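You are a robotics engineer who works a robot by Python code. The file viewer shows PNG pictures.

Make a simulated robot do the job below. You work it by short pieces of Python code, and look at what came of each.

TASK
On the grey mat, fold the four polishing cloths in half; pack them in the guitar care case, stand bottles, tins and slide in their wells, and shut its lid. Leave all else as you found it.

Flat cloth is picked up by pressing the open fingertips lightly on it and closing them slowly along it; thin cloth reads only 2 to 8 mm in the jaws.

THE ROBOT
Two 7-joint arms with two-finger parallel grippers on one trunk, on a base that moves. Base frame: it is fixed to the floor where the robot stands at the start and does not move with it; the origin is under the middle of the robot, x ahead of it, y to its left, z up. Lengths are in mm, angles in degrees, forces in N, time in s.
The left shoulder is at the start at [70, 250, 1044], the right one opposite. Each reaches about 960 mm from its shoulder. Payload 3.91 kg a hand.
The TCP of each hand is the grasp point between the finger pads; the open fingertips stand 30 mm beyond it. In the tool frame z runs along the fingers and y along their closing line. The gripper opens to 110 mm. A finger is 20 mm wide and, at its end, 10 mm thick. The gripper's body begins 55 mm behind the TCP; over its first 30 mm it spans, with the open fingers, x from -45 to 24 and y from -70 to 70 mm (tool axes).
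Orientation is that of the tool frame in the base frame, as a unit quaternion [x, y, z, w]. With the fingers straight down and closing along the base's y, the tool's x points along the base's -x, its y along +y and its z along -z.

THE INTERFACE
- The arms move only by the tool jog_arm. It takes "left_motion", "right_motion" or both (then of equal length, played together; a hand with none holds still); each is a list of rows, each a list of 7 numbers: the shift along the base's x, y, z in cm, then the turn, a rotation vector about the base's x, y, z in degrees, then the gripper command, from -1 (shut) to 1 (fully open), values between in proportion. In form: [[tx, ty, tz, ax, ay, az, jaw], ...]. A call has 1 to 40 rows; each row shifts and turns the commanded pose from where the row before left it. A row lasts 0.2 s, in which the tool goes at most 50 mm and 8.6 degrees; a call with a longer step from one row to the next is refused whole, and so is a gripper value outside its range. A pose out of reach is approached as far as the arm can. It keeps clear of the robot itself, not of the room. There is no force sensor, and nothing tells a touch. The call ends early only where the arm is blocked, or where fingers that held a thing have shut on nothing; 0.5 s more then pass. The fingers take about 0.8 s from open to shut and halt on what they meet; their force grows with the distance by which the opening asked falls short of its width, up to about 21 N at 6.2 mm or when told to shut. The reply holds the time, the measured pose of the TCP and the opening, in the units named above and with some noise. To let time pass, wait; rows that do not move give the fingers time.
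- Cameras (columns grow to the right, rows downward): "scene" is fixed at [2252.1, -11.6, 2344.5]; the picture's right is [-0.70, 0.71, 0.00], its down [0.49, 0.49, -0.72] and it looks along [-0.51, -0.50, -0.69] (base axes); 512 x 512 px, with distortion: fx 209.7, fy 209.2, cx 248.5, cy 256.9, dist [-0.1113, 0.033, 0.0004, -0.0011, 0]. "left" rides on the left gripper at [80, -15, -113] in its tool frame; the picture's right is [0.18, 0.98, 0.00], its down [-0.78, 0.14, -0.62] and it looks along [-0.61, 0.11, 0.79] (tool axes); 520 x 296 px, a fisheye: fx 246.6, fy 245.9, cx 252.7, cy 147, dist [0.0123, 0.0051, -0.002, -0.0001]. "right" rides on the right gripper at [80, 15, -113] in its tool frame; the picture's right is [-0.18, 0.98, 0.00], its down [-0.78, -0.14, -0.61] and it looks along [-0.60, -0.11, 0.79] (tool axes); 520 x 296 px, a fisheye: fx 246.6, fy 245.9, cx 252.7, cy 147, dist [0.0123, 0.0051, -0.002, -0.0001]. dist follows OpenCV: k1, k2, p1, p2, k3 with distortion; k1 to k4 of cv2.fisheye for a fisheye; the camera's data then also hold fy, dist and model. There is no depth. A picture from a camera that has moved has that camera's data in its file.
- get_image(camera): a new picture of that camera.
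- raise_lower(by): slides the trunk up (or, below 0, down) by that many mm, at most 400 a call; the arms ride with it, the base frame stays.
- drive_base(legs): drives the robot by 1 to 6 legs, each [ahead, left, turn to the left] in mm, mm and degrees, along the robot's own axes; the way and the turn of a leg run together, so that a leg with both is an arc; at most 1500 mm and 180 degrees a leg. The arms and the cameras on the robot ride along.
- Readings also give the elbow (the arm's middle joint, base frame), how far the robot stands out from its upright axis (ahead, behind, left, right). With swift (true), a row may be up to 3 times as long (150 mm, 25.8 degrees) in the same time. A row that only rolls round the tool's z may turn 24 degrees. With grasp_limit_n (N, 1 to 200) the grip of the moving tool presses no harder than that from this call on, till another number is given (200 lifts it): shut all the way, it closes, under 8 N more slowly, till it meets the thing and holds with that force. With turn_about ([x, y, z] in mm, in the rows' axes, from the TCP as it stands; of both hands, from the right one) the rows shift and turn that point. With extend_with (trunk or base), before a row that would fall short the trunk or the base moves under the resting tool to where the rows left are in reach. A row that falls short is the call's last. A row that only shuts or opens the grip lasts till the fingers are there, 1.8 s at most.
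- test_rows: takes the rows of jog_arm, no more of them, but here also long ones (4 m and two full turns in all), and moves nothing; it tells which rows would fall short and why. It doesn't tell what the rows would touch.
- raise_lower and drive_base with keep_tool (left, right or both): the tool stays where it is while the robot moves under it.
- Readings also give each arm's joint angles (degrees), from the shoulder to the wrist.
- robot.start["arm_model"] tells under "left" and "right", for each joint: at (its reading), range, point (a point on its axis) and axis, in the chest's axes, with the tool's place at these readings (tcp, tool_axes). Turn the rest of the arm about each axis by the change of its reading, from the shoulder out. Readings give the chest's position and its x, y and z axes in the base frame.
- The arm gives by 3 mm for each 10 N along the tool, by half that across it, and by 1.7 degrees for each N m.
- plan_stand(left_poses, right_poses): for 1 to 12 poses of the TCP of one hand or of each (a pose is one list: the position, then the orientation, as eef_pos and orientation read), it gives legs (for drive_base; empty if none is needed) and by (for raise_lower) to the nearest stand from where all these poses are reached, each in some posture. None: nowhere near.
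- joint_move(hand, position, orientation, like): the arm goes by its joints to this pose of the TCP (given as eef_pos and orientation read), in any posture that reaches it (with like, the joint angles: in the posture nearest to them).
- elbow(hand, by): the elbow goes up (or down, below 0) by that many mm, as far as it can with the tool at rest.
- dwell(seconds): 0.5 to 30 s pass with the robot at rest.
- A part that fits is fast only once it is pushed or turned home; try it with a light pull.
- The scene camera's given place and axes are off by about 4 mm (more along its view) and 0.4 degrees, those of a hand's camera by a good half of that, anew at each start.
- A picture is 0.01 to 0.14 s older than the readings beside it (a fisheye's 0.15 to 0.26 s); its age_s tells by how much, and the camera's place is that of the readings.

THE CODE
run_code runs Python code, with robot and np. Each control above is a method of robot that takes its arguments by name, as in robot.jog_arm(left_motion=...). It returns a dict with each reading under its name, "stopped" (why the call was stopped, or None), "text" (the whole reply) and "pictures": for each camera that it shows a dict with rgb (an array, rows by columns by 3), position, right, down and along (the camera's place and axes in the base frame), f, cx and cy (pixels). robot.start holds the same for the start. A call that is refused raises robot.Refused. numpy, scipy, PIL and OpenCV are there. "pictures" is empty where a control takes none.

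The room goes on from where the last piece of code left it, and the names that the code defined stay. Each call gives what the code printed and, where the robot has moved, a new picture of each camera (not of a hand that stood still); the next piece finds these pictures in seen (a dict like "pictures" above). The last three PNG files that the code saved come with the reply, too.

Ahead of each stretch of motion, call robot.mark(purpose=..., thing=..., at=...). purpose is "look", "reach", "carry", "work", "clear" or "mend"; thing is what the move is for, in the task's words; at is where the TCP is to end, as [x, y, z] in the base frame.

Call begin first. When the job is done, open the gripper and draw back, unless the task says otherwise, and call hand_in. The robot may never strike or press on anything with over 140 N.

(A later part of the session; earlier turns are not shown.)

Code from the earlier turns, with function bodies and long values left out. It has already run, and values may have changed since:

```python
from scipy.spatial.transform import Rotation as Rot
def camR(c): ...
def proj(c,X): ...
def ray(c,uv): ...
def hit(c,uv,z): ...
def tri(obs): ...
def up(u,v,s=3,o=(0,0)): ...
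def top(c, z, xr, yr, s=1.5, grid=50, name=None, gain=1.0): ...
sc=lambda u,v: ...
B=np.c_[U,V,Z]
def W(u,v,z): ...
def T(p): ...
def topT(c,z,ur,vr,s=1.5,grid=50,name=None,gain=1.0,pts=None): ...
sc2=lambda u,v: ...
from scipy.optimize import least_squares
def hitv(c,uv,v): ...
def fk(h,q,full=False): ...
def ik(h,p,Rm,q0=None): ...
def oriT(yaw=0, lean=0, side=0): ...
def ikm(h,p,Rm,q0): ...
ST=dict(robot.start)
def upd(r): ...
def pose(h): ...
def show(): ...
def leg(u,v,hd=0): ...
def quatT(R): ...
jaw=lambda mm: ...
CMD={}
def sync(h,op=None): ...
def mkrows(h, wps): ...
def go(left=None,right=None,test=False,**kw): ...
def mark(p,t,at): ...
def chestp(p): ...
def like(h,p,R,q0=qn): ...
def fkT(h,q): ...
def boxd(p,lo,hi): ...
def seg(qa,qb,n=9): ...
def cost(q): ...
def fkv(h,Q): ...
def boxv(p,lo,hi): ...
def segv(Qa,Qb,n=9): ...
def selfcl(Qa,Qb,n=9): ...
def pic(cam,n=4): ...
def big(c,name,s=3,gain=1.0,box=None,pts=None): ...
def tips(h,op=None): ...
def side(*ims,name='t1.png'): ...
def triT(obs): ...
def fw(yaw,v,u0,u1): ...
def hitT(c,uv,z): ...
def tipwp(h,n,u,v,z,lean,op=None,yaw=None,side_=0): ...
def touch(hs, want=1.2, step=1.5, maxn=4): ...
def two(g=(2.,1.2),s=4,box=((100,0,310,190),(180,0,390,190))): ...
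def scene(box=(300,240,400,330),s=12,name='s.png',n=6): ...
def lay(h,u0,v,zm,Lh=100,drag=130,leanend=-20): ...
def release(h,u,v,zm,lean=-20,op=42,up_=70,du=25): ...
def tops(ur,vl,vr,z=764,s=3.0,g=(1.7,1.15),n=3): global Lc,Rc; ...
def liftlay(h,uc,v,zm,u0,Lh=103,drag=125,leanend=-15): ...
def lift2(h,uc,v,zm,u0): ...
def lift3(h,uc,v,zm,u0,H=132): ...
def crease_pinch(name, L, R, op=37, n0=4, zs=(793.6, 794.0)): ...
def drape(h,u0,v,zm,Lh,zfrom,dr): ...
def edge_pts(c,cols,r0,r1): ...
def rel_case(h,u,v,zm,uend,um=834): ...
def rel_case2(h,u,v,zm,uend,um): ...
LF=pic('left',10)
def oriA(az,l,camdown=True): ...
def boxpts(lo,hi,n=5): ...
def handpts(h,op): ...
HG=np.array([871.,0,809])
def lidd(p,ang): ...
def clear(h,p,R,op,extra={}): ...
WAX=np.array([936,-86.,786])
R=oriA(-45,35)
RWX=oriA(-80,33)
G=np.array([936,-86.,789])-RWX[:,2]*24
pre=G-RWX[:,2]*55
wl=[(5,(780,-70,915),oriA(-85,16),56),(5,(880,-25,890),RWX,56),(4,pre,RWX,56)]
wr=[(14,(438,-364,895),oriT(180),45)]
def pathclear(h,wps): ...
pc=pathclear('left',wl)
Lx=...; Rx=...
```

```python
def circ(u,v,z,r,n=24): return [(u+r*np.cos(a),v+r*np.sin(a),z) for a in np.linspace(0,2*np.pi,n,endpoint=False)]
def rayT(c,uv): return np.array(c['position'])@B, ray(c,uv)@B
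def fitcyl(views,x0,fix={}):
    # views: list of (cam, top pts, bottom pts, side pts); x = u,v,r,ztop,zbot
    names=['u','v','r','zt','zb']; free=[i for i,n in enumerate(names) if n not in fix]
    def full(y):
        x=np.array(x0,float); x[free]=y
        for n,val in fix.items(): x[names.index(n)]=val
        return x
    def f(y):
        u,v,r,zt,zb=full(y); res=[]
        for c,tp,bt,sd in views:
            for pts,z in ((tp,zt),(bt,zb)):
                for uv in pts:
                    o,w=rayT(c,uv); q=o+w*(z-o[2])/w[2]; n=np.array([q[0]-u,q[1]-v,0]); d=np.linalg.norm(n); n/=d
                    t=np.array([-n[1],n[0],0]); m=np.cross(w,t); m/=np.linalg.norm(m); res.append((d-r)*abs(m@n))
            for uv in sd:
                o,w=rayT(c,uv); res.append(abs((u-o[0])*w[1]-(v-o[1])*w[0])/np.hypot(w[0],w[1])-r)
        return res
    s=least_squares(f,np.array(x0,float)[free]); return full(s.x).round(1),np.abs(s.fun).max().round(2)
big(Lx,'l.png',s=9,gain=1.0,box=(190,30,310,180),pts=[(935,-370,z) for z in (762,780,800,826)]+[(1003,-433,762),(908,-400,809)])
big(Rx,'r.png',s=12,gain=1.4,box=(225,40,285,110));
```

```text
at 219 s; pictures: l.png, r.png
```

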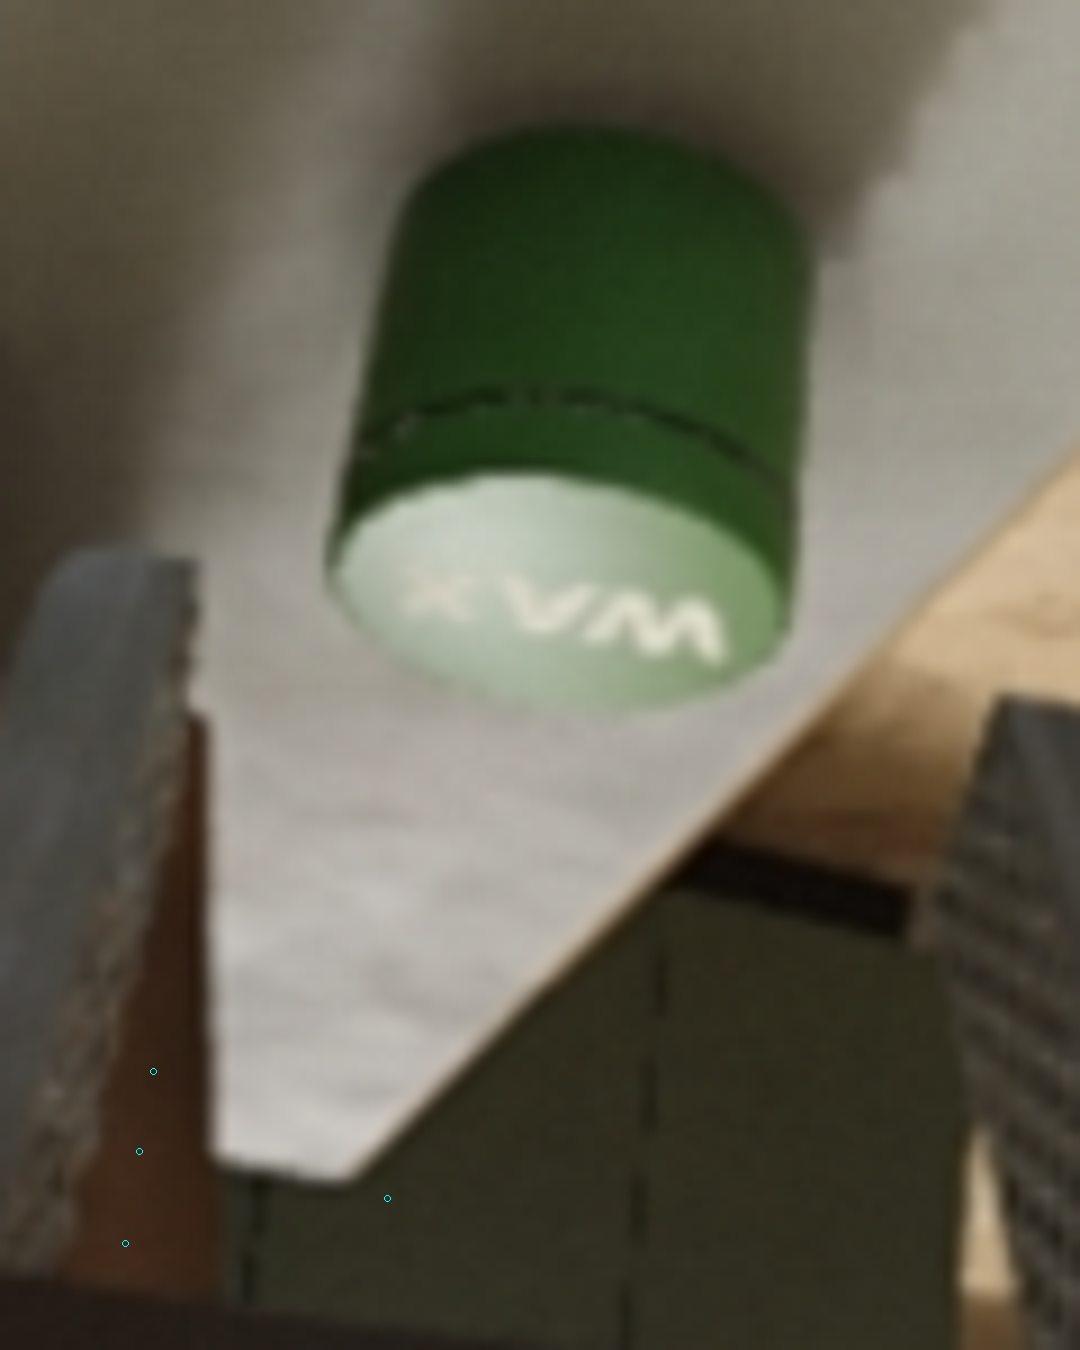

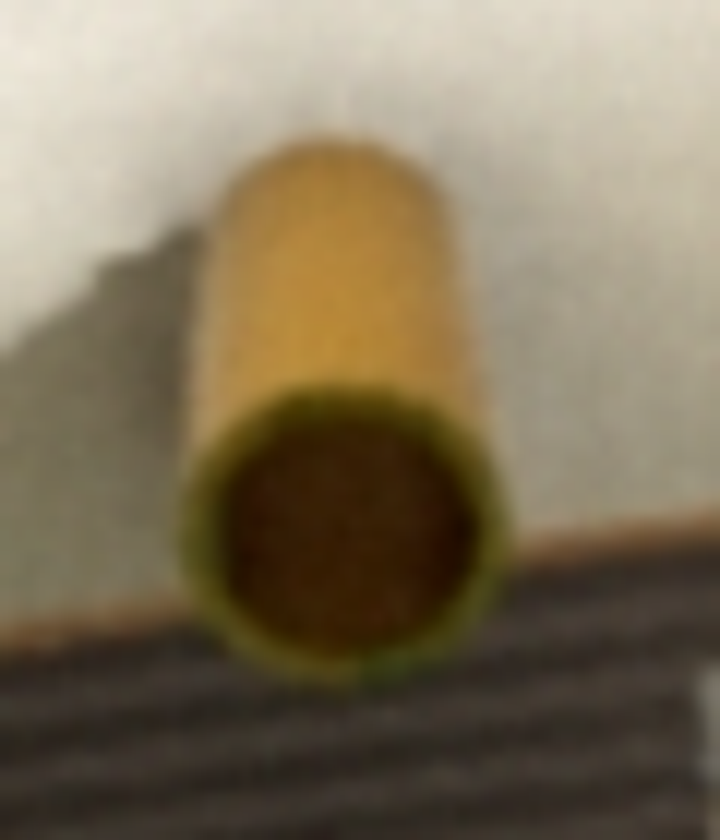

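```python
z9=lambda *pts:[up(a,b,9,(190,30)) for a,b in pts]
v1=(Lx,z9((335,575),(420,492),(530,472),(650,495),(750,555),(788,615),(740,680),(620,712),(480,692)),z9((420,185),(500,135),(590,124),(700,150),(790,215)),z9((380,300),(345,480),(812,330),(800,500)))
print('wax 1 view',fitcyl([v1],(936,-86,19.5,801,762),fix={'zb':761.5}),fitcyl([v1],(936,-86,19.5,801,762),fix={'r':19.5}))
z12=lambda *pts:[up(a,b,12,(225,40)) for a,b in pts]
v2=(Rx,z12((345,385),(510,535),(345,690),(180,535),(228,428),(462,428),(462,645),(228,645)),z12((335,133),(260,160),(410,160)),z12((200,300),(468,300)))
print('slide',fitcyl([v2],(438,-364,10,815,762),fix={'zb':763}),fitcyl([v2],(438,-364,10,815,762),fix={'r':10}))
big(LF,'l.png',s=14,gain=1.6,box=(400,10,470,70));
```

```text
wax 1 view (array([936.1, -87.8,  20.7, 801.8, 761.5]), np.float64(0.73)) (array([933.4, -78. ,  19.5, 807.9, 770. ]), np.float64(0.7))
slide (array([ 439.2, -366.2,   11.1,  824.5,  763. ]), np.float64(0.6)) (array([ 446.7, -367.5,   10. ,  842.1,  786.6]), np.float64(0.55))
at 219 s; pictures: l.png
```

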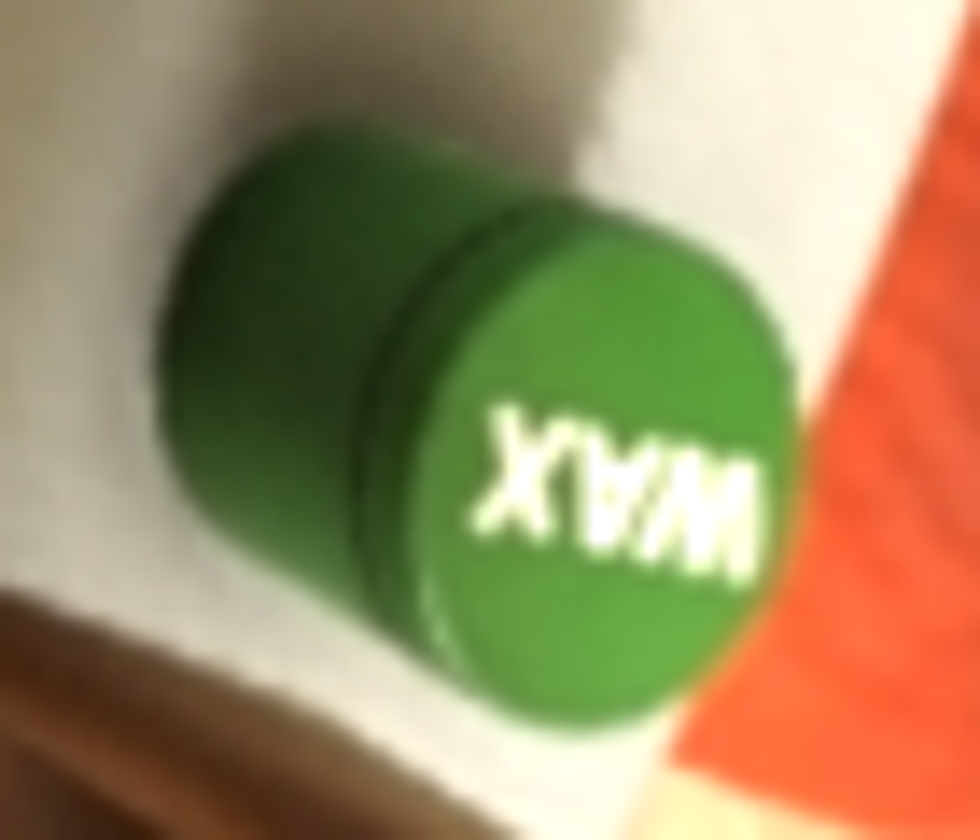

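```python
z14=lambda *pts:[up(a,b,14,(400,10)) for a,b in pts]
v3=(LF,z14((412,520),(470,320),(600,228),(740,275),(805,430),(770,615),(680,705),(570,738),(460,680)),z14((160,360),(215,205),(330,120),(180,490)),z14((480,155),(290,580)))
print(fitcyl([v1,v3],(936,-86,19.5,801,762)), fitcyl([v3],(936,-86,19.5,801,762),fix={'zb':761.5}))
```

```text
(array([935.1, -84.2,  20.5, 804. , 765.4]), np.float64(0.97)) (array([939.4, -84.1,  21.3, 799.2, 761.5]), np.float64(0.65))
at 219 s; pictures: none, as the robot has not moved
```

```python
show()
print(CMD)
Lx=pic('left',4); Rx=pic('right',4)
big(Lx,'a.png',2,1.0)
big(Rx,'b.png',2,1.0)
```

```text
left [927.7 -44.6 854.8] z [ 0.091 -0.534 -0.841] x [-0.15  0.83 -0.54] open 57.3 q [76, 20, -62, 26, -84, 81, 100] elb [ 536.    58.9 1041. ]
right [ 437.6 -365.3  894.9] z [-0.001 -0.004 -1.   ] x [ 1. -0. -0.] open 44.8 q [78, 26, -86, 134, -99, 97, 106] elb [ 517.7 -723.8 1048.8]
base [  90.8 -313. ] -0.4 chest z 1124.7 t 219.0
{'left': [array([928.5285295 , -43.6271852 , 855.25497487]), array([[-0.14563362,  0.98480775,  0.09457558],
       [ 0.82592928,  0.17364818, -0.53636474],
       [-0.54463904,  0.        , -0.83867057]]), 56], 'right': [array([ 438., -364.,  895.]), array([[ 1.0000000e+00, -1.2246468e-16,  0.0000000e+00],
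       [-1.2246468e-16, -1.0000000e+00,  0.0000000e+00],
       [ 0.0000000e+00,  0.0000000e+00, -1.0000000e+00]]), 45]}
at 219 s; pictures: a.png, b.png
```

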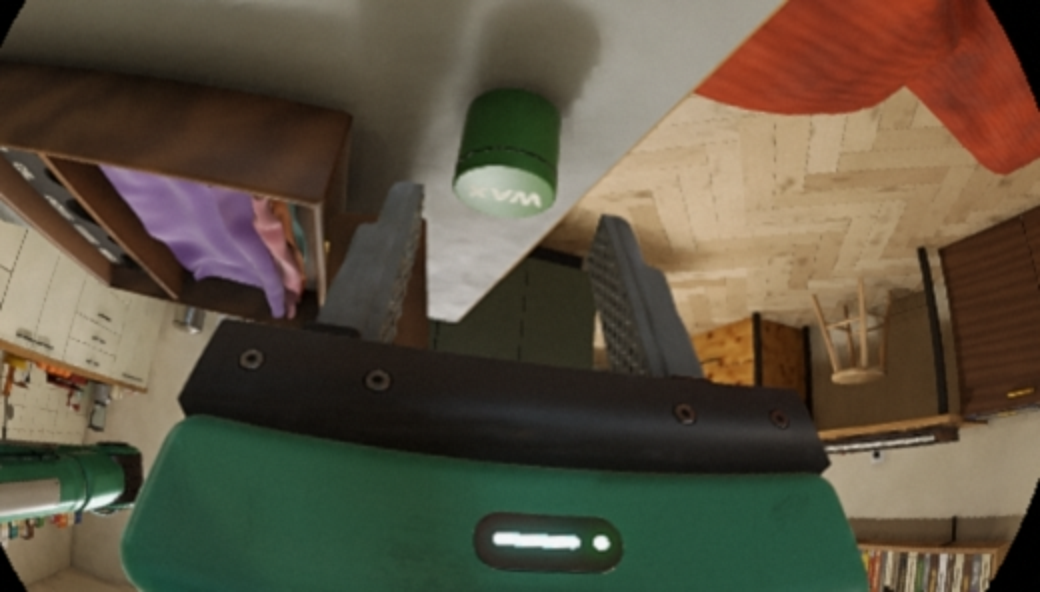

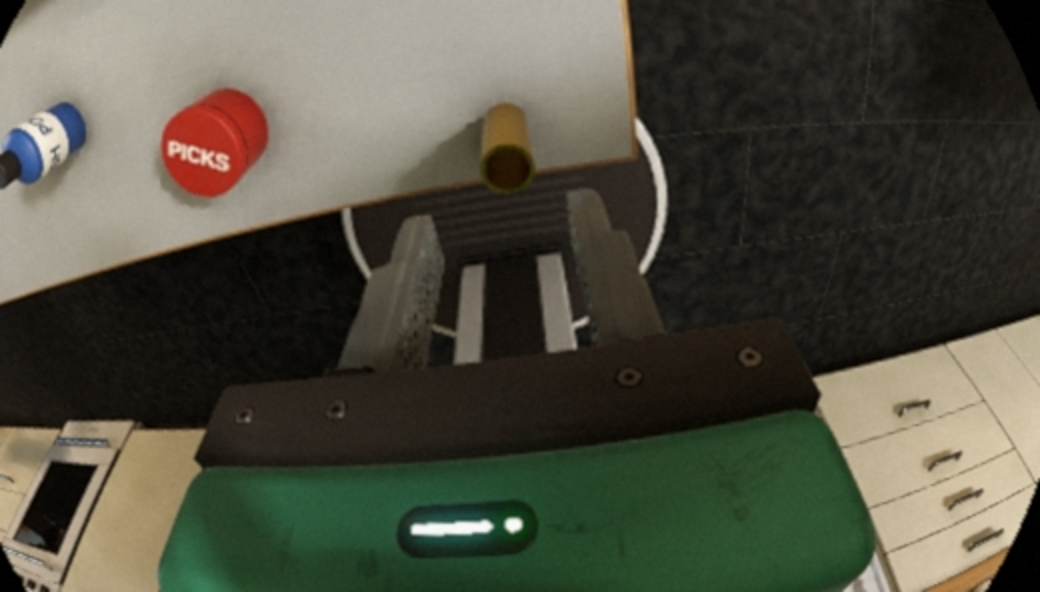

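```python
G=np.array([936,-86,789])-RWX[:,2]*24
print(G, RWX)
pts=list(circ(936,-86.5,802,20.5))+list(circ(936,-86.5,762,20.5))
big(Lx,'a.png',5,1.0,box=(180,20,340,160),pts=pts)
SC=pic('scene',4)
import inspect
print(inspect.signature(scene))
big(SC,'b.png',6,1.0,box=(130,150,300,300))
print(tips('left'))
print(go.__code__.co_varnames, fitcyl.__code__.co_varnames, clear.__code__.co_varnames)
```

```text
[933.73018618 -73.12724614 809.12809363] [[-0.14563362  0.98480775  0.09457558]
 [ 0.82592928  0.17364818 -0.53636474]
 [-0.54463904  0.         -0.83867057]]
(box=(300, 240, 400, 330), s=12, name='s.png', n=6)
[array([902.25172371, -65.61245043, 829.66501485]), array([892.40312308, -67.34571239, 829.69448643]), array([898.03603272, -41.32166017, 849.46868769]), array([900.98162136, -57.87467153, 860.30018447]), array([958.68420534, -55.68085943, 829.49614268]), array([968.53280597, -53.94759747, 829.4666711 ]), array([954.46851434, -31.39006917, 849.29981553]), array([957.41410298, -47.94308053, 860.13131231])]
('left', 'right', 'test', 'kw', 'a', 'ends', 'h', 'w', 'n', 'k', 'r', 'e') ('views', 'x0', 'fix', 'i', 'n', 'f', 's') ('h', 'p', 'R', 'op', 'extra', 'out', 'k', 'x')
at 219 s; pictures: a.png, b.png
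```

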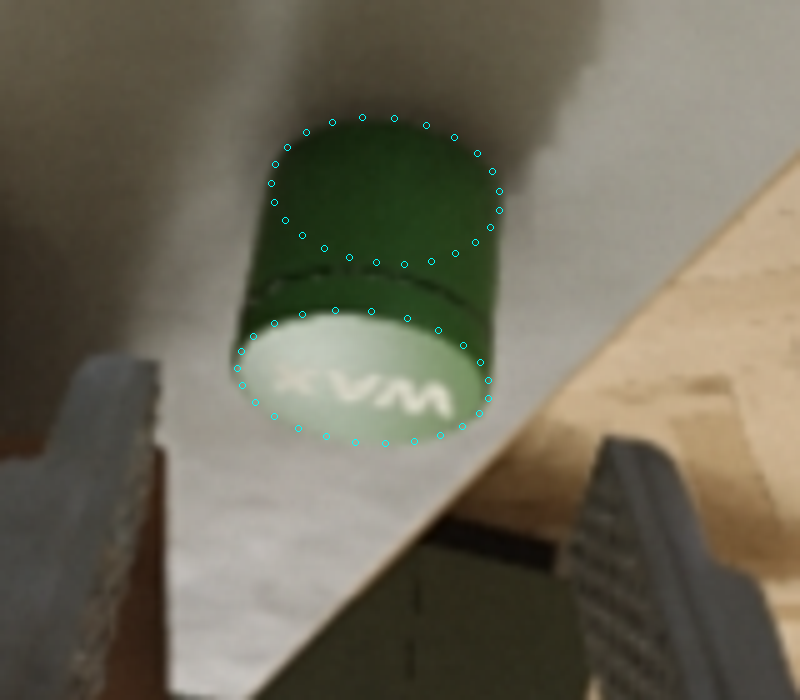

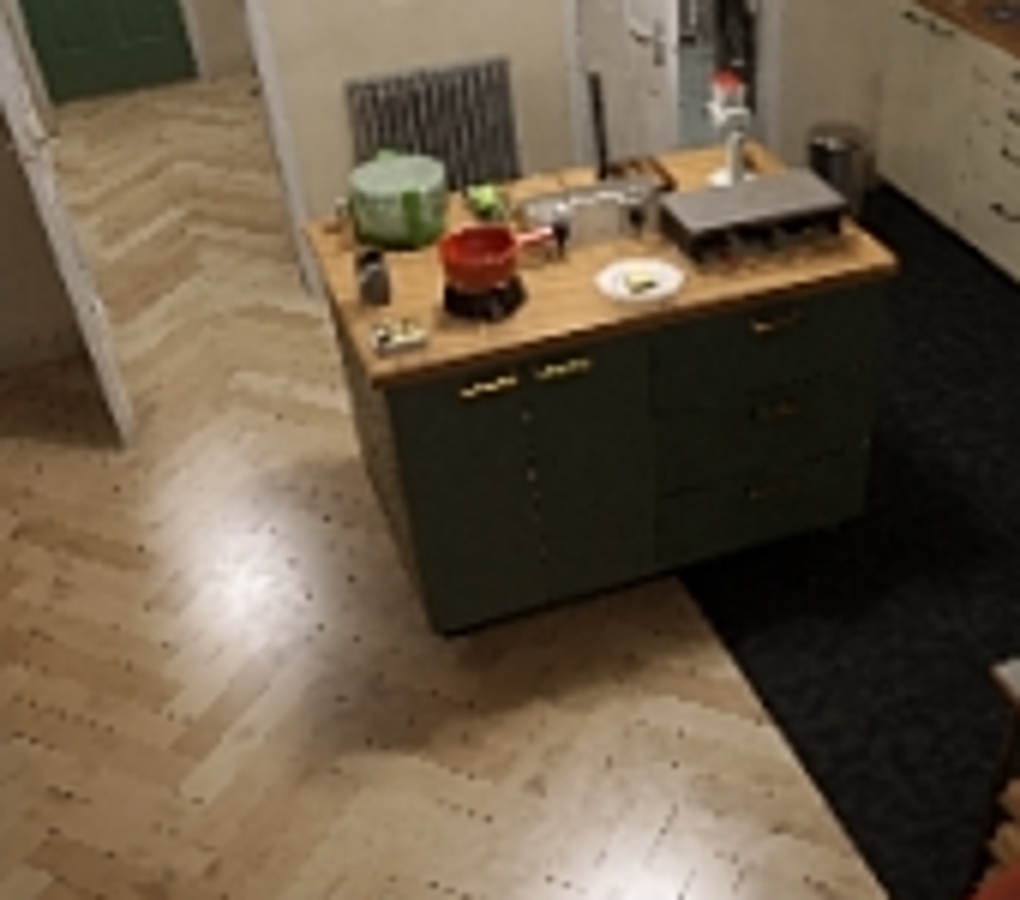

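```python
G=np.array([936,-85.5,789.5])-RWX[:,2]*24
mark('reach','wax tin',tuple(G))
go(left=[(4,G,RWX,56)])
L1=pic('left',4)
big(L1,'a.png',5,1.0,box=(170,60,350,220),pts=list(circ(936,-86.5,802,20.5))+list(circ(936,-86.5,762,20.5))+tips('left'))
```

```text
left err [ 1.9 -2.1 -0.5] rot [0.1 0.1 0. ] open 57.3
at 220 s; pictures: scene, left, a.png
```

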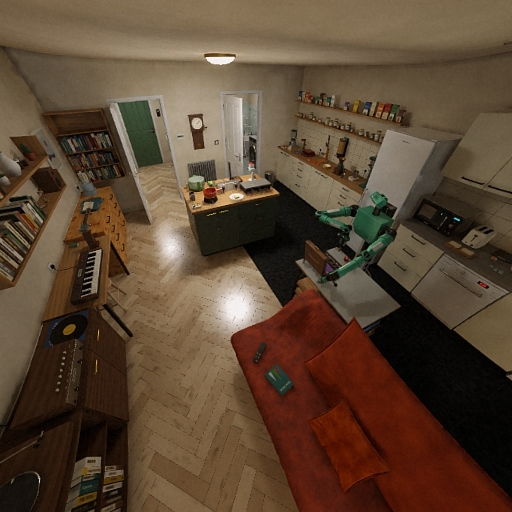

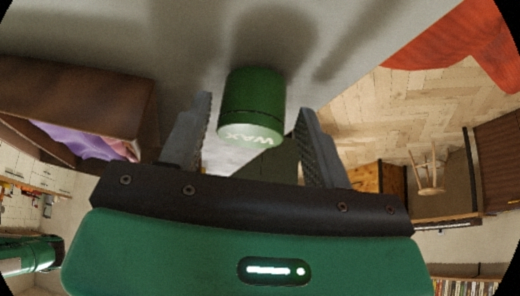

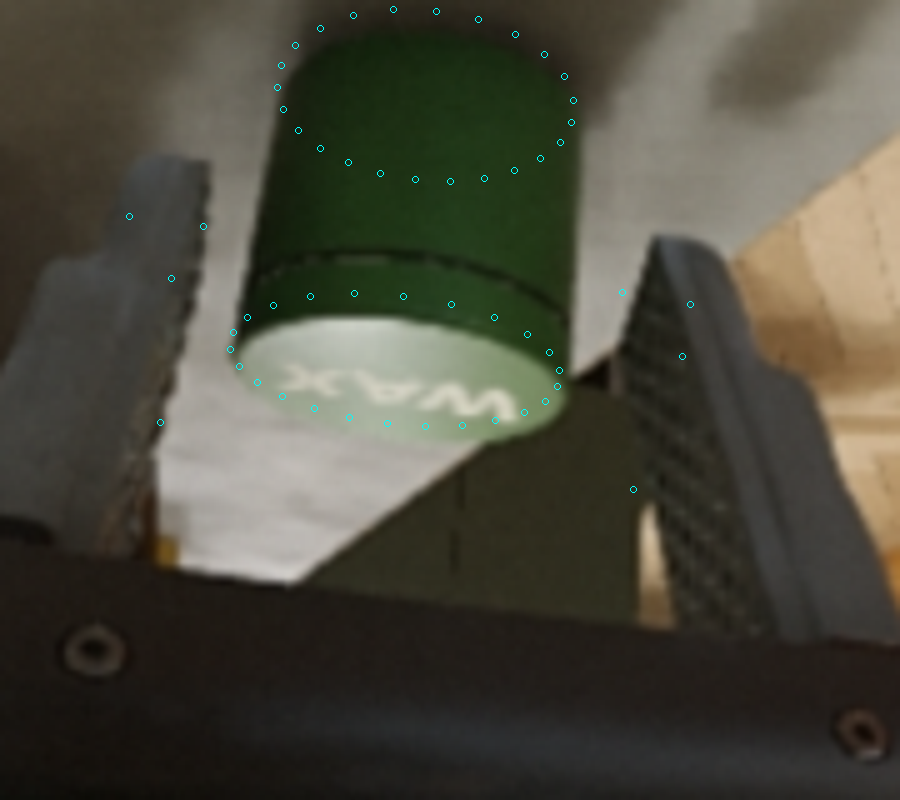

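```python
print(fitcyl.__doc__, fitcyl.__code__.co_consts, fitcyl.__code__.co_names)
show()
print(L1['position'], T(L1['position']), T(Lx['position']))
big(L1,'a.png',8,1.6,box=(190,55,310,160))
big(Lx,'b.png',8,1.6,box=(200,25,320,130))
big(L1,'c.png',14,1.6,box=(180,140,240,185))
```

```text
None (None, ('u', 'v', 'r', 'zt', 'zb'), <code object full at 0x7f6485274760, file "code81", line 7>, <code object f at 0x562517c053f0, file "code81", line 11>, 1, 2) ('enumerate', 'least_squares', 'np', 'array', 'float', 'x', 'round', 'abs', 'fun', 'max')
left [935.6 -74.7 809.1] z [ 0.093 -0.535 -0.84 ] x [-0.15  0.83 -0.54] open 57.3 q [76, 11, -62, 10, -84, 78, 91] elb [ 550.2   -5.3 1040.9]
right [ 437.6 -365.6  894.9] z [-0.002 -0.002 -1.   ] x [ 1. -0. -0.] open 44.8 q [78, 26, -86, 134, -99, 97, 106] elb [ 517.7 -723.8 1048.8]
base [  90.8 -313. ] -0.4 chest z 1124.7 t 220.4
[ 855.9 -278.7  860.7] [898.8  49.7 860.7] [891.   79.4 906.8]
at 220 s; pictures: a.png, b.png, c.png
```

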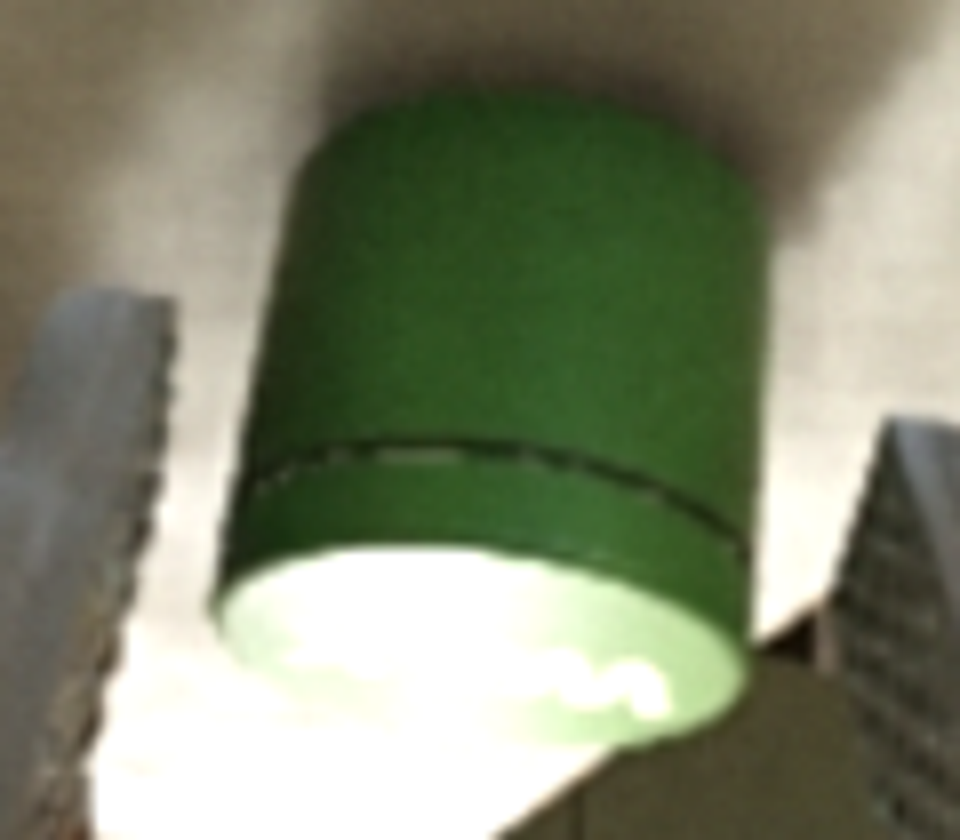

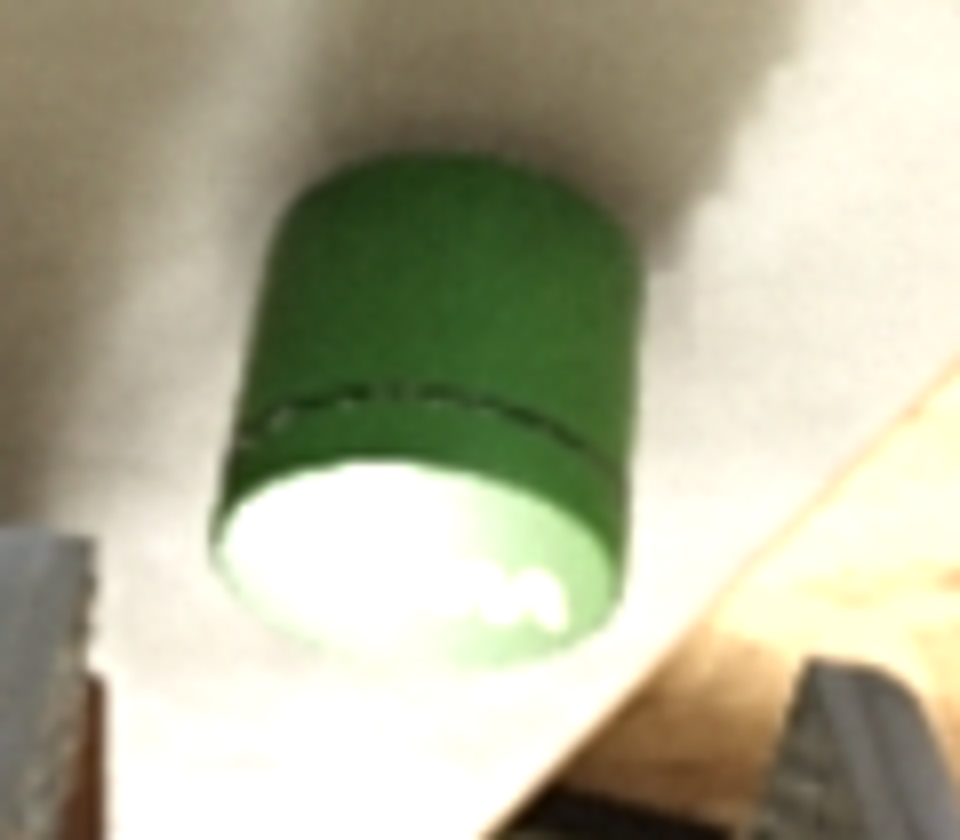

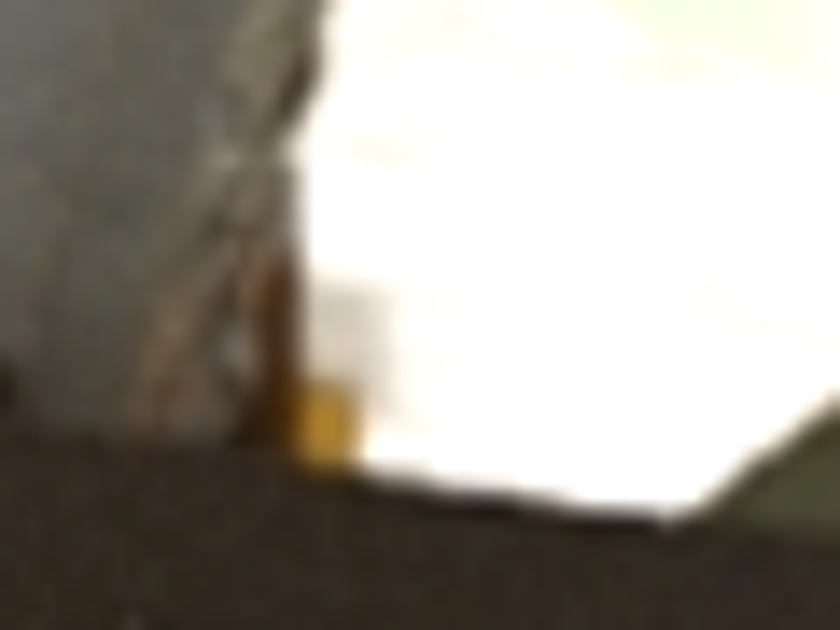

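```python
from scipy.optimize import least_squares
def rimfit(obs,x0,fix={}):
    # obs: list of (c, top_pts, bot_pts) in px
    names=['u','v','r','zt','zb']
    free=[i for i,n in enumerate(names) if n not in fix]
    def full(x):
        p=np.array([fix.get(n,0) for n in names],float); p[free]=x; return p
    def f(x):
        u,v,r,zt,zb=full(x); e=[]
        for c,tp,bp in obs:
            cp=T(c['position'])
            for pts,z in ((tp,zt),(bp,zb)):
                for q in pts:
                    h=hitT(c,q,z); d=h[:2]-[u,v]; n=d/np.linalg.norm(d)
                    ray=(h-cp)/np.linalg.norm(h-cp)
                    # weight: image-plane distance
                    t=np.array([-n[1],n[0],0]); m=np.cross(t,ray); m/=np.linalg.norm(m)
                    e.append((np.linalg.norm(d)-r)*abs(m[:2]@n))
        return np.array(e)
    s=least_squares(f,np.array(x0,float)[free])
    return np.round(full(s.x),1), round(float(np.abs(s.fun).max()),2)
def px(pts,s,o): return [((x+0.5)/s-0.5+o[0],(y+0.5)/s-0.5+o[1]) for x,y in pts]
print(up(100,100,8,(190,55)), px([(100,100)],8,(190,55)))
t1=px([(215,610),(260,572),(330,552),(410,545),(500,550),(600,572),(690,618),(747,675),(700,730),(620,748)],8,(190,55))
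b1=px([(300,170),(350,122),(420,95),(500,88),(600,98),(700,140),(765,205)],8,(190,55))
t0=px([(213,545),(250,495),(310,468),(390,460),(480,475),(560,515),(620,585),(590,635),(500,665)],8,(200,25))
b0=px([(280,215),(330,172),(430,152),(520,162),(600,200),(643,260)],8,(200,25))
x0=[936,-86,20.5,802,762]
print(rimfit([(L1,t1,b1)],x0,{'r':20.5}))
print(rimfit([(L1,t1,b1)],x0,{'zb':762}))
print(rimfit([(Lx,t0,b0)],x0,{'r':20.5}))
print(rimfit([(L1,t1,b1),(Lx,t0,b0)],x0))
print('oil near-bottom', hitT(L1,px([(325,385)],14,(180,140))[0],762), hitT(L1,px([(358,420)],14,(180,140))[0],762), hitT(L1,px([(358,420)],14,(180,140))[0],770))
```

```text
[202.0625  67.0625] [(202.0625, 67.0625)]
(array([938.2, -90.4,  20.5, 802. , 762. ]), 1.2)
(array([938.5, -91.8,  21.7, 802. , 762. ]), 1.17)
(array([935.7, -87. ,  20.5, 802. , 762. ]), 1.01)
(array([937. , -89. ,  20.9, 802. , 762. ]), 1.79)
oil near-bottom [ 937.7 -365.5  762. ] [ 944.1 -381.3  762. ] [ 940.4 -346.4  770. ]
at 220 s; pictures: none, as the robot has not moved
```

```python
def rayT(c,uv):
    cp=T(c['position']).astype(float)
    h=np.array(hitT(c,uv,cp[2]-5000),float)
    d=h-cp; d/=np.linalg.norm(d)
    return cp,d
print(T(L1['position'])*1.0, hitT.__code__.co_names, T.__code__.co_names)
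def rimfit(obs,x0,fix={}):
    names=['u','v','r','zt','zb']
    free=[i for i,n in enumerate(names) if n not in fix]
    rays=[(k,)+rayT(c,q) for c,tp,bp in obs for k,pts in ((3,tp),(4,bp)) for q in pts]
    def full(x):
        p=np.array([fix.get(n,0) for n in names],float); p[free]=x; return p
    def f(x):
        p=full(x); e=[]
        for k,cp,d in rays:
            h=cp+d*(p[k]-cp[2])/d[2]; dd=h[:2]-p[:2]; n=dd/np.linalg.norm(dd)
            t=np.array([-n[1],n[0],0]); m=np.cross(t,d); m/=np.linalg.norm(m)
            e.append((np.linalg.norm(dd)-p[2])*abs(m[:2]@n))
        return np.array(e)
    s=least_squares(f,np.array(x0,float)[free])
    return np.round(full(s.x),1), round(float(np.abs(s.fun).max()),2)
print(rimfit([(L1,t1,b1)],x0,{'r':20.5}))
print(rimfit([(L1,t1,b1)],x0,{'zb':762}))
print(rimfit([(Lx,t0,b0)],x0,{'r':20.5}))
print(rimfit([(L1,t1,b1),(Lx,t0,b0)],x0))
```

```text
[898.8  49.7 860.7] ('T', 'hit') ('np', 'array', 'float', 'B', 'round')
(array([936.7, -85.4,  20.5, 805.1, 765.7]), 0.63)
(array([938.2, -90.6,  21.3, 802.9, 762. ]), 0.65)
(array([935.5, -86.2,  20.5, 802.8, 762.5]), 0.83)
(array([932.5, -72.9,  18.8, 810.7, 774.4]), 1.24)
at 220 s; pictures: none, as the robot has not moved
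```

```python
go(left=[(1,None,None,0)],grasp_limit_n=12)
show()
L2=pic('left',4)
big(L2,'a.png',8,1.0,box=(190,55,310,160))
```

```text
left err [ 1.5 -2.  -0.6] rot [ 0.1  0.4 -0.1] open 40.6
left [935.2 -74.7 809. ] z [ 0.089 -0.534 -0.84 ] x [-0.15  0.83 -0.54] open 40.6 q [77, 12, -66, 11, -80, 78, 92] elb [ 550.5   -1.1 1039.1]
right [ 437.7 -365.5  894.9] z [-0.001 -0.004 -1.   ] x [ 1. -0. -0.] open 44.8 q [78, 26, -86, 134, -99, 97, 107] elb [ 518.7 -723.4 1048.1]
base [  90.8 -313. ] -0.4 chest z 1122.4 t 223.9
at 224 s; pictures: scene, left, a.png
```

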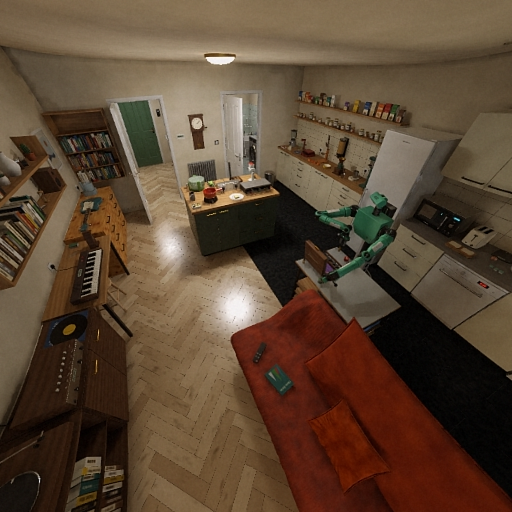

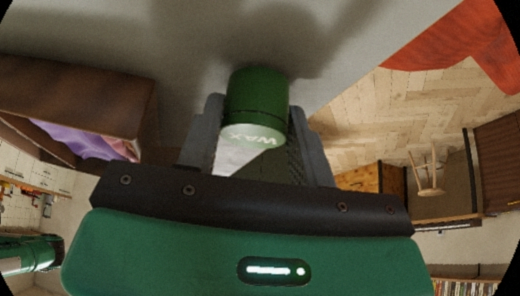

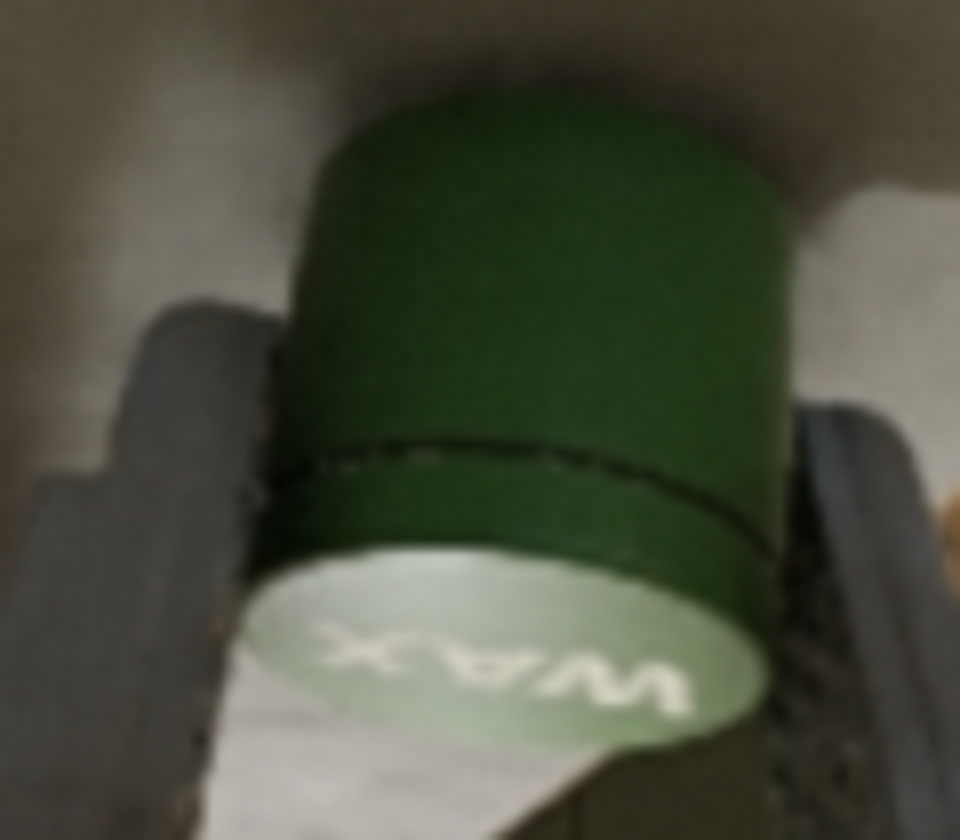

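```python
t2=px([(243,615),(290,572),(360,550),(440,545),(530,552),(620,574),(715,620),(768,675),(725,728),(640,748)],8,(190,55))
b2=px([(325,168),(375,122),(450,95),(520,88),(620,98),(725,140),(790,205)],8,(190,55))
f,e=rimfit([(L2,t2,b2)],x0,{'r':20.6}); print(f,e)
p,R=pose('left')[:2]
print(p,R)
wax_b=R.T@(np.array([f[0],f[1],f[4]])-p); print('bottom centre in tool',wax_b)
RI=oriA(-135,33)
def tcp_for(bot,R,off): return np.array(bot,float)-R@off
H=tcp_for((667,-361,818),RI,wax_b); print(H)
wps=[(3,G+np.array([-12,28,50]),RWX,0),(3,(835,-45,895),oriA(-88,33),0),(4,(740,-170,900),oriA(-108,33),0),(4,(685,-315,888),oriA(-130,33),0),(2,H,RI,0)]
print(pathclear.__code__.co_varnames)
try:
    print(pathclear('left',[(n,np.array(p_,float),R_,41) for n,p_,R_,o in wps]))
except Exception as e: print('ERR',e)
go(left=wps,test=True)
for z in (818,774):
    print(like('left',tcp_for((667,-361,z),RI,wax_b),RI))
```

```text
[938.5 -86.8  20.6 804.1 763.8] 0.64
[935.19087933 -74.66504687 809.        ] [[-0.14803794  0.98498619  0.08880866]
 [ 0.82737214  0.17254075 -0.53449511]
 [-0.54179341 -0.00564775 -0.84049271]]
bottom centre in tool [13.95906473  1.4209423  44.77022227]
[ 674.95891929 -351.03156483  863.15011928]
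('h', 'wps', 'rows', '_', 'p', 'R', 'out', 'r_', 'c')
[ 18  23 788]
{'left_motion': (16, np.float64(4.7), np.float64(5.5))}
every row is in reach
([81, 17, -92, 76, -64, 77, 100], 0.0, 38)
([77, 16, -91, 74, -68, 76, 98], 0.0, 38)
at 224 s; pictures: scene
```

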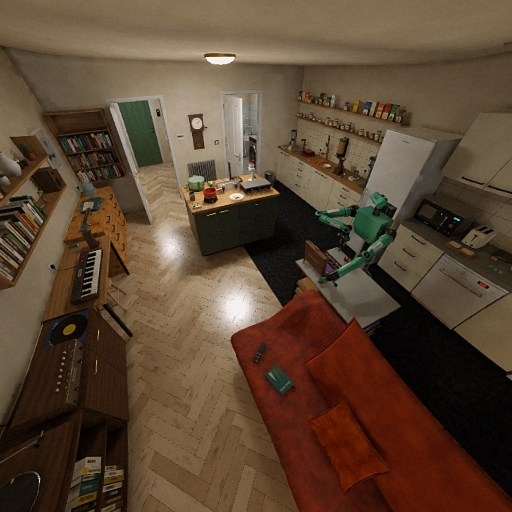

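```python
mark('carry','wax tin',tuple(tcp_for((667,-361,774),RI,wax_b)))
go(left=wps)
show()
L3=pic('left',4)
p,R=pose('left')[:2]
bt=p+R@wax_b
big(L3,'a.png',5,1.5,box=(160,0,360,170),pts=list(circ(667,-361,783,21.5))+list(circ(666.5,-308,783,12))+list(circ(bt[0],bt[1],bt[2],20.6)))
print(bt)
```

```text
left err [-2.3 -2.4  0.3] rot [ 0.1 -0.4  0.2] open 40.6
left [ 672.6 -353.5  863.5] z [-0.379 -0.385 -0.842] x [ 0.59  0.6  -0.54] open 40.6 q [70, 16, -74, 78, -79, 87, 105] elb [532.8  25.4 996.2]
right [ 437.5 -366.1  895. ] z [-0.002 -0.002 -1.   ] x [ 1. -0. -0.] open 44.8 q [78, 26, -86, 134, -99, 97, 106] elb [ 518.7 -723.4 1048.1]
base [  90.8 -313. ] -0.4 chest z 1122.4 t 227.6
[ 664.99916103 -363.39736623  818.28595042]
at 228 s; pictures: scene, left, a.png
```

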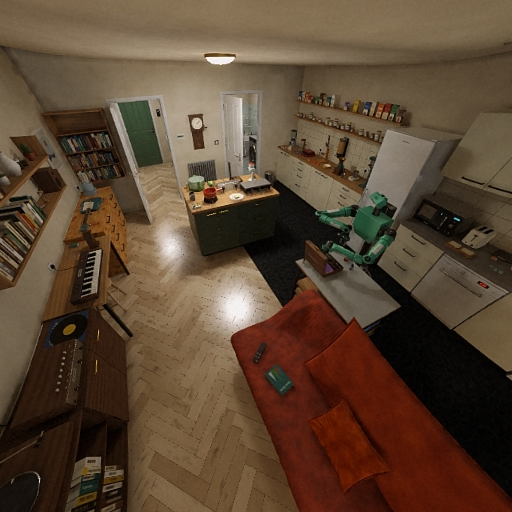

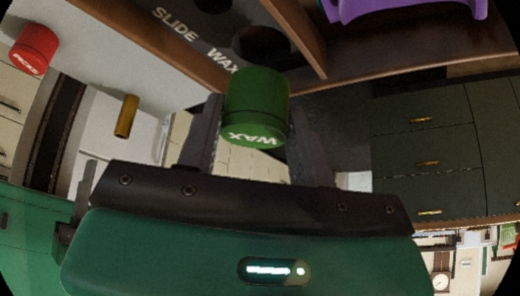

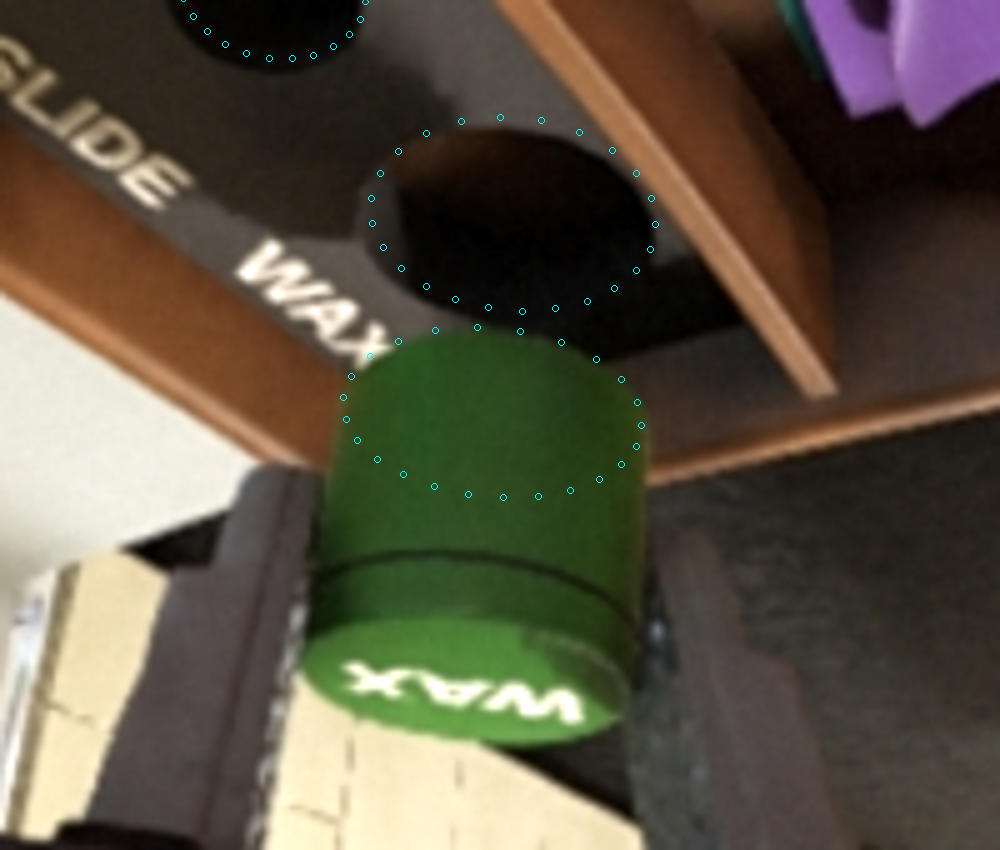

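```python
L3=pic('left',10)
def gam(c,name,s,box,g=0.5,gain=1.0,pts=None):
    d=dict(c); d['rgb']=np.clip((np.asarray(c['rgb'],float)/255*gain)**g*255,0,255).astype(np.asarray(c['rgb']).dtype)
    big(d,name,s,1.0,box=box,pts=pts)
gam(L3,'a.png',10,(185,0,305,80),0.55,2.0)
```

```text
at 228 s; pictures: a.png
```

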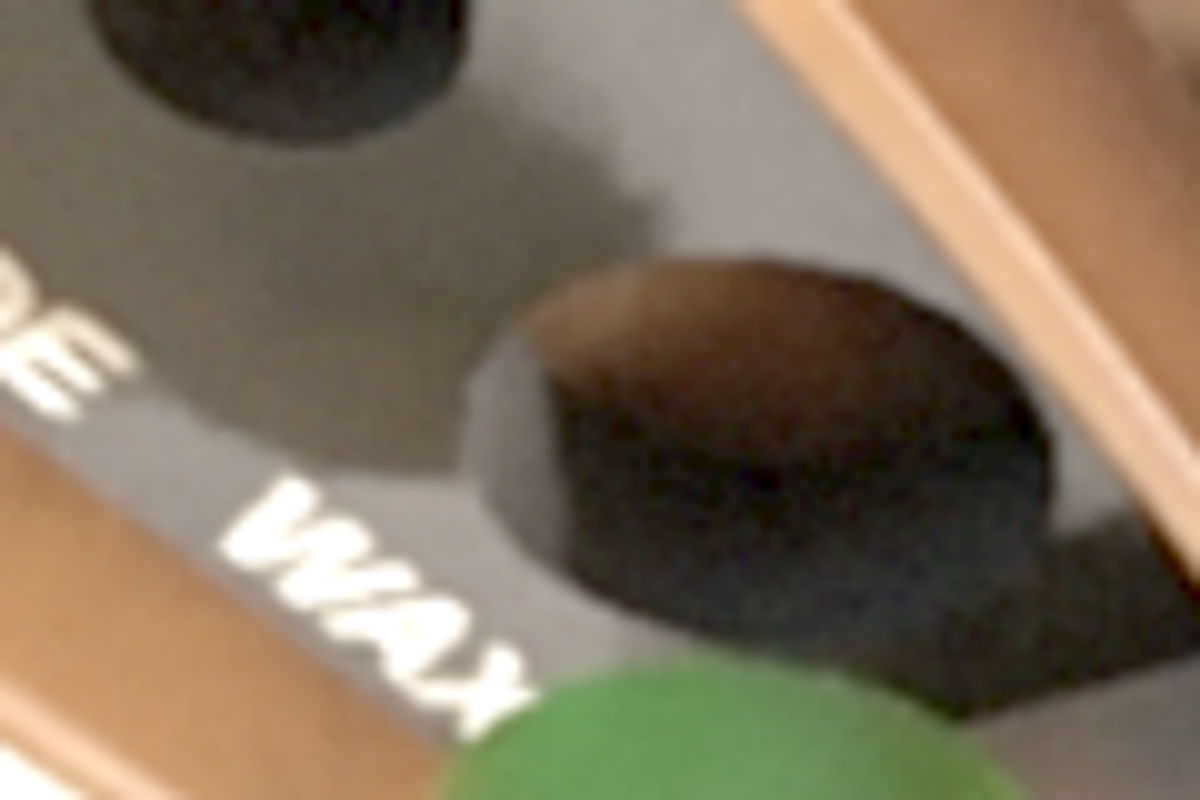

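```python
w=px([(462,440),(475,375),(530,315),(620,272),(720,256),(850,272),(960,325),(1030,400),(1055,480),(1040,550),(690,635),(590,590),(510,530),(475,490)],10,(185,0))
ws=px([(85,5),(120,65),(200,120),(310,148),(400,125),(455,75),(470,10)],10,(185,0))
for z in (780,782,784,786,788):
    print(z,rimfit([(L3,w,[])],[667,-361,21.5,z,0],{'zt':z,'zb':0}), rimfit([(L3,ws,[])],[667,-308,12,z,0],{'zt':z,'zb':0}))
print('divider top', [hitT(L3,q,803) for q in px([(835,5),(1195,450),(740,5),(1195,585)],10,(185,0))])
print(T(L3['position']))
```

```text
780 (array([ 662.4, -365. ,   22.9,  780. ,    0. ]), 0.89) (array([ 662.3, -309.9,   12.9,  780. ,    0. ]), 0.33)
782 (array([ 663.8, -363.3,   22.5,  782. ,    0. ]), 0.88) (array([ 663.6, -309. ,   12.7,  782. ,    0. ]), 0.32)
784 (array([ 665.1, -361.6,   22.2,  784. ,    0. ]), 0.87) (array([ 664.9, -308.2,   12.6,  784. ,    0. ]), 0.32)
786 (array([ 666.4, -359.9,   21.8,  786. ,    0. ]), 0.85) (array([ 666.3, -307.3,   12.4,  786. ,    0. ]), 0.31)
788 (array([ 667.8, -358.3,   21.5,  788. ,    0. ]), 0.84) (array([ 667.6, -306.5,   12.2,  788. ,    0. ]), 0.31)
divider top [array([ 702.7, -317. ,  803. ]), array([ 703.3, -357.5,  803. ]), array([ 698.4, -314.4,  803. ]), array([ 697.4, -369.4,  803. ])]
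[ 752.8 -252.1  915.2]
at 228 s; pictures: none, as the robot has not moved
```

```python
c0=CMD['left'][0].copy()
go(left=[(3,c0+np.array([0.7,2.6,-28.3]),RI,0)])
L4=pic('left',10)
p,R=pose('left')[:2]; bt=p+R@wax_b; print(bt)
gam(L4,'a.png',8,(195,30,325,140),0.55,2.0,pts=list(circ(665.7,-360.8,785,22)))
```

```text
left err [ 0.1 -1.6  0.4] rot [ 0.1 -0.2  0.2] open 40.6
[ 667.91822434 -359.94360273  790.10765431]
at 229 s; pictures: scene, left, a.png
```

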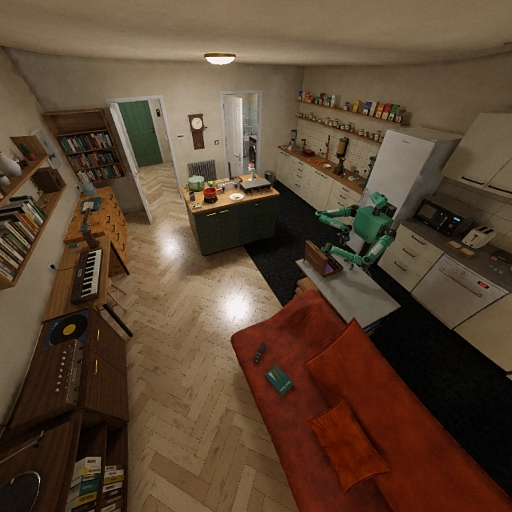

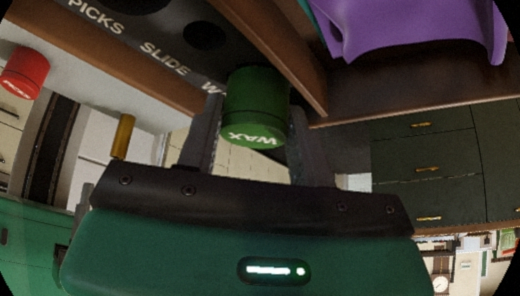

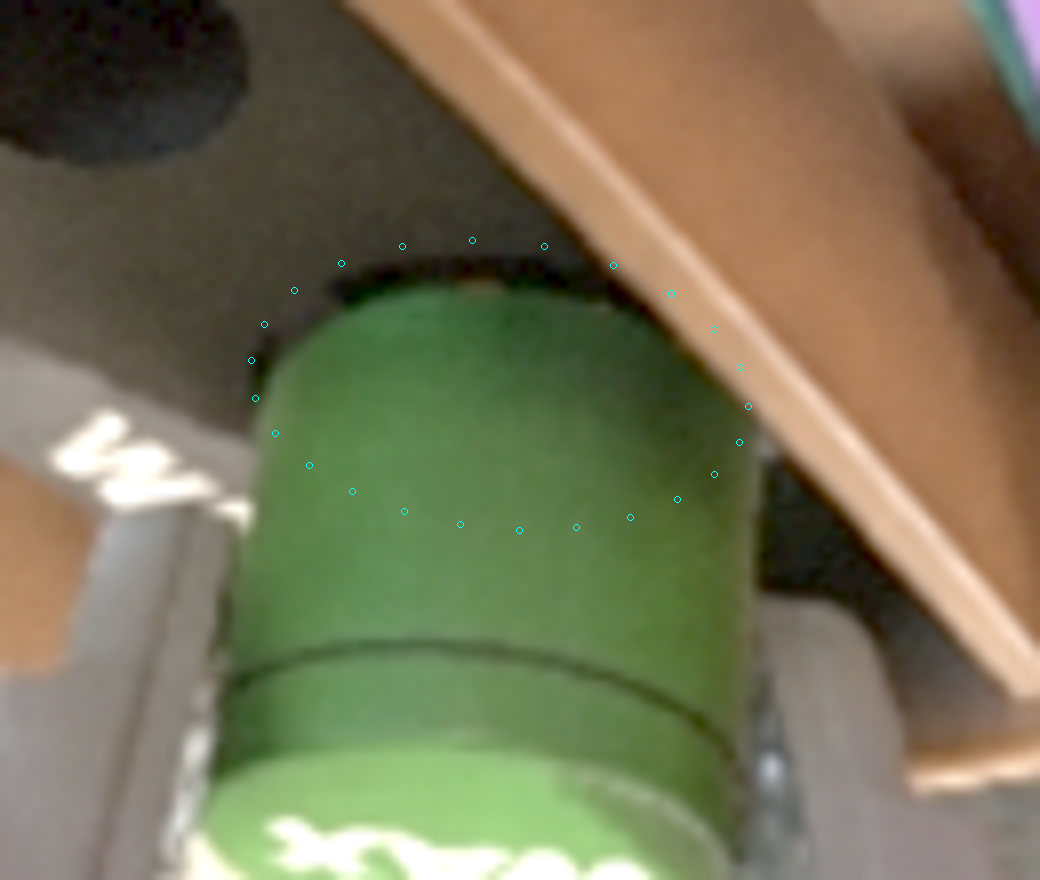

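```python
gam(L4,'a.png',10,(170,10,290,90),0.6,3.5)
```

```text
at 229 s; pictures: a.png
```

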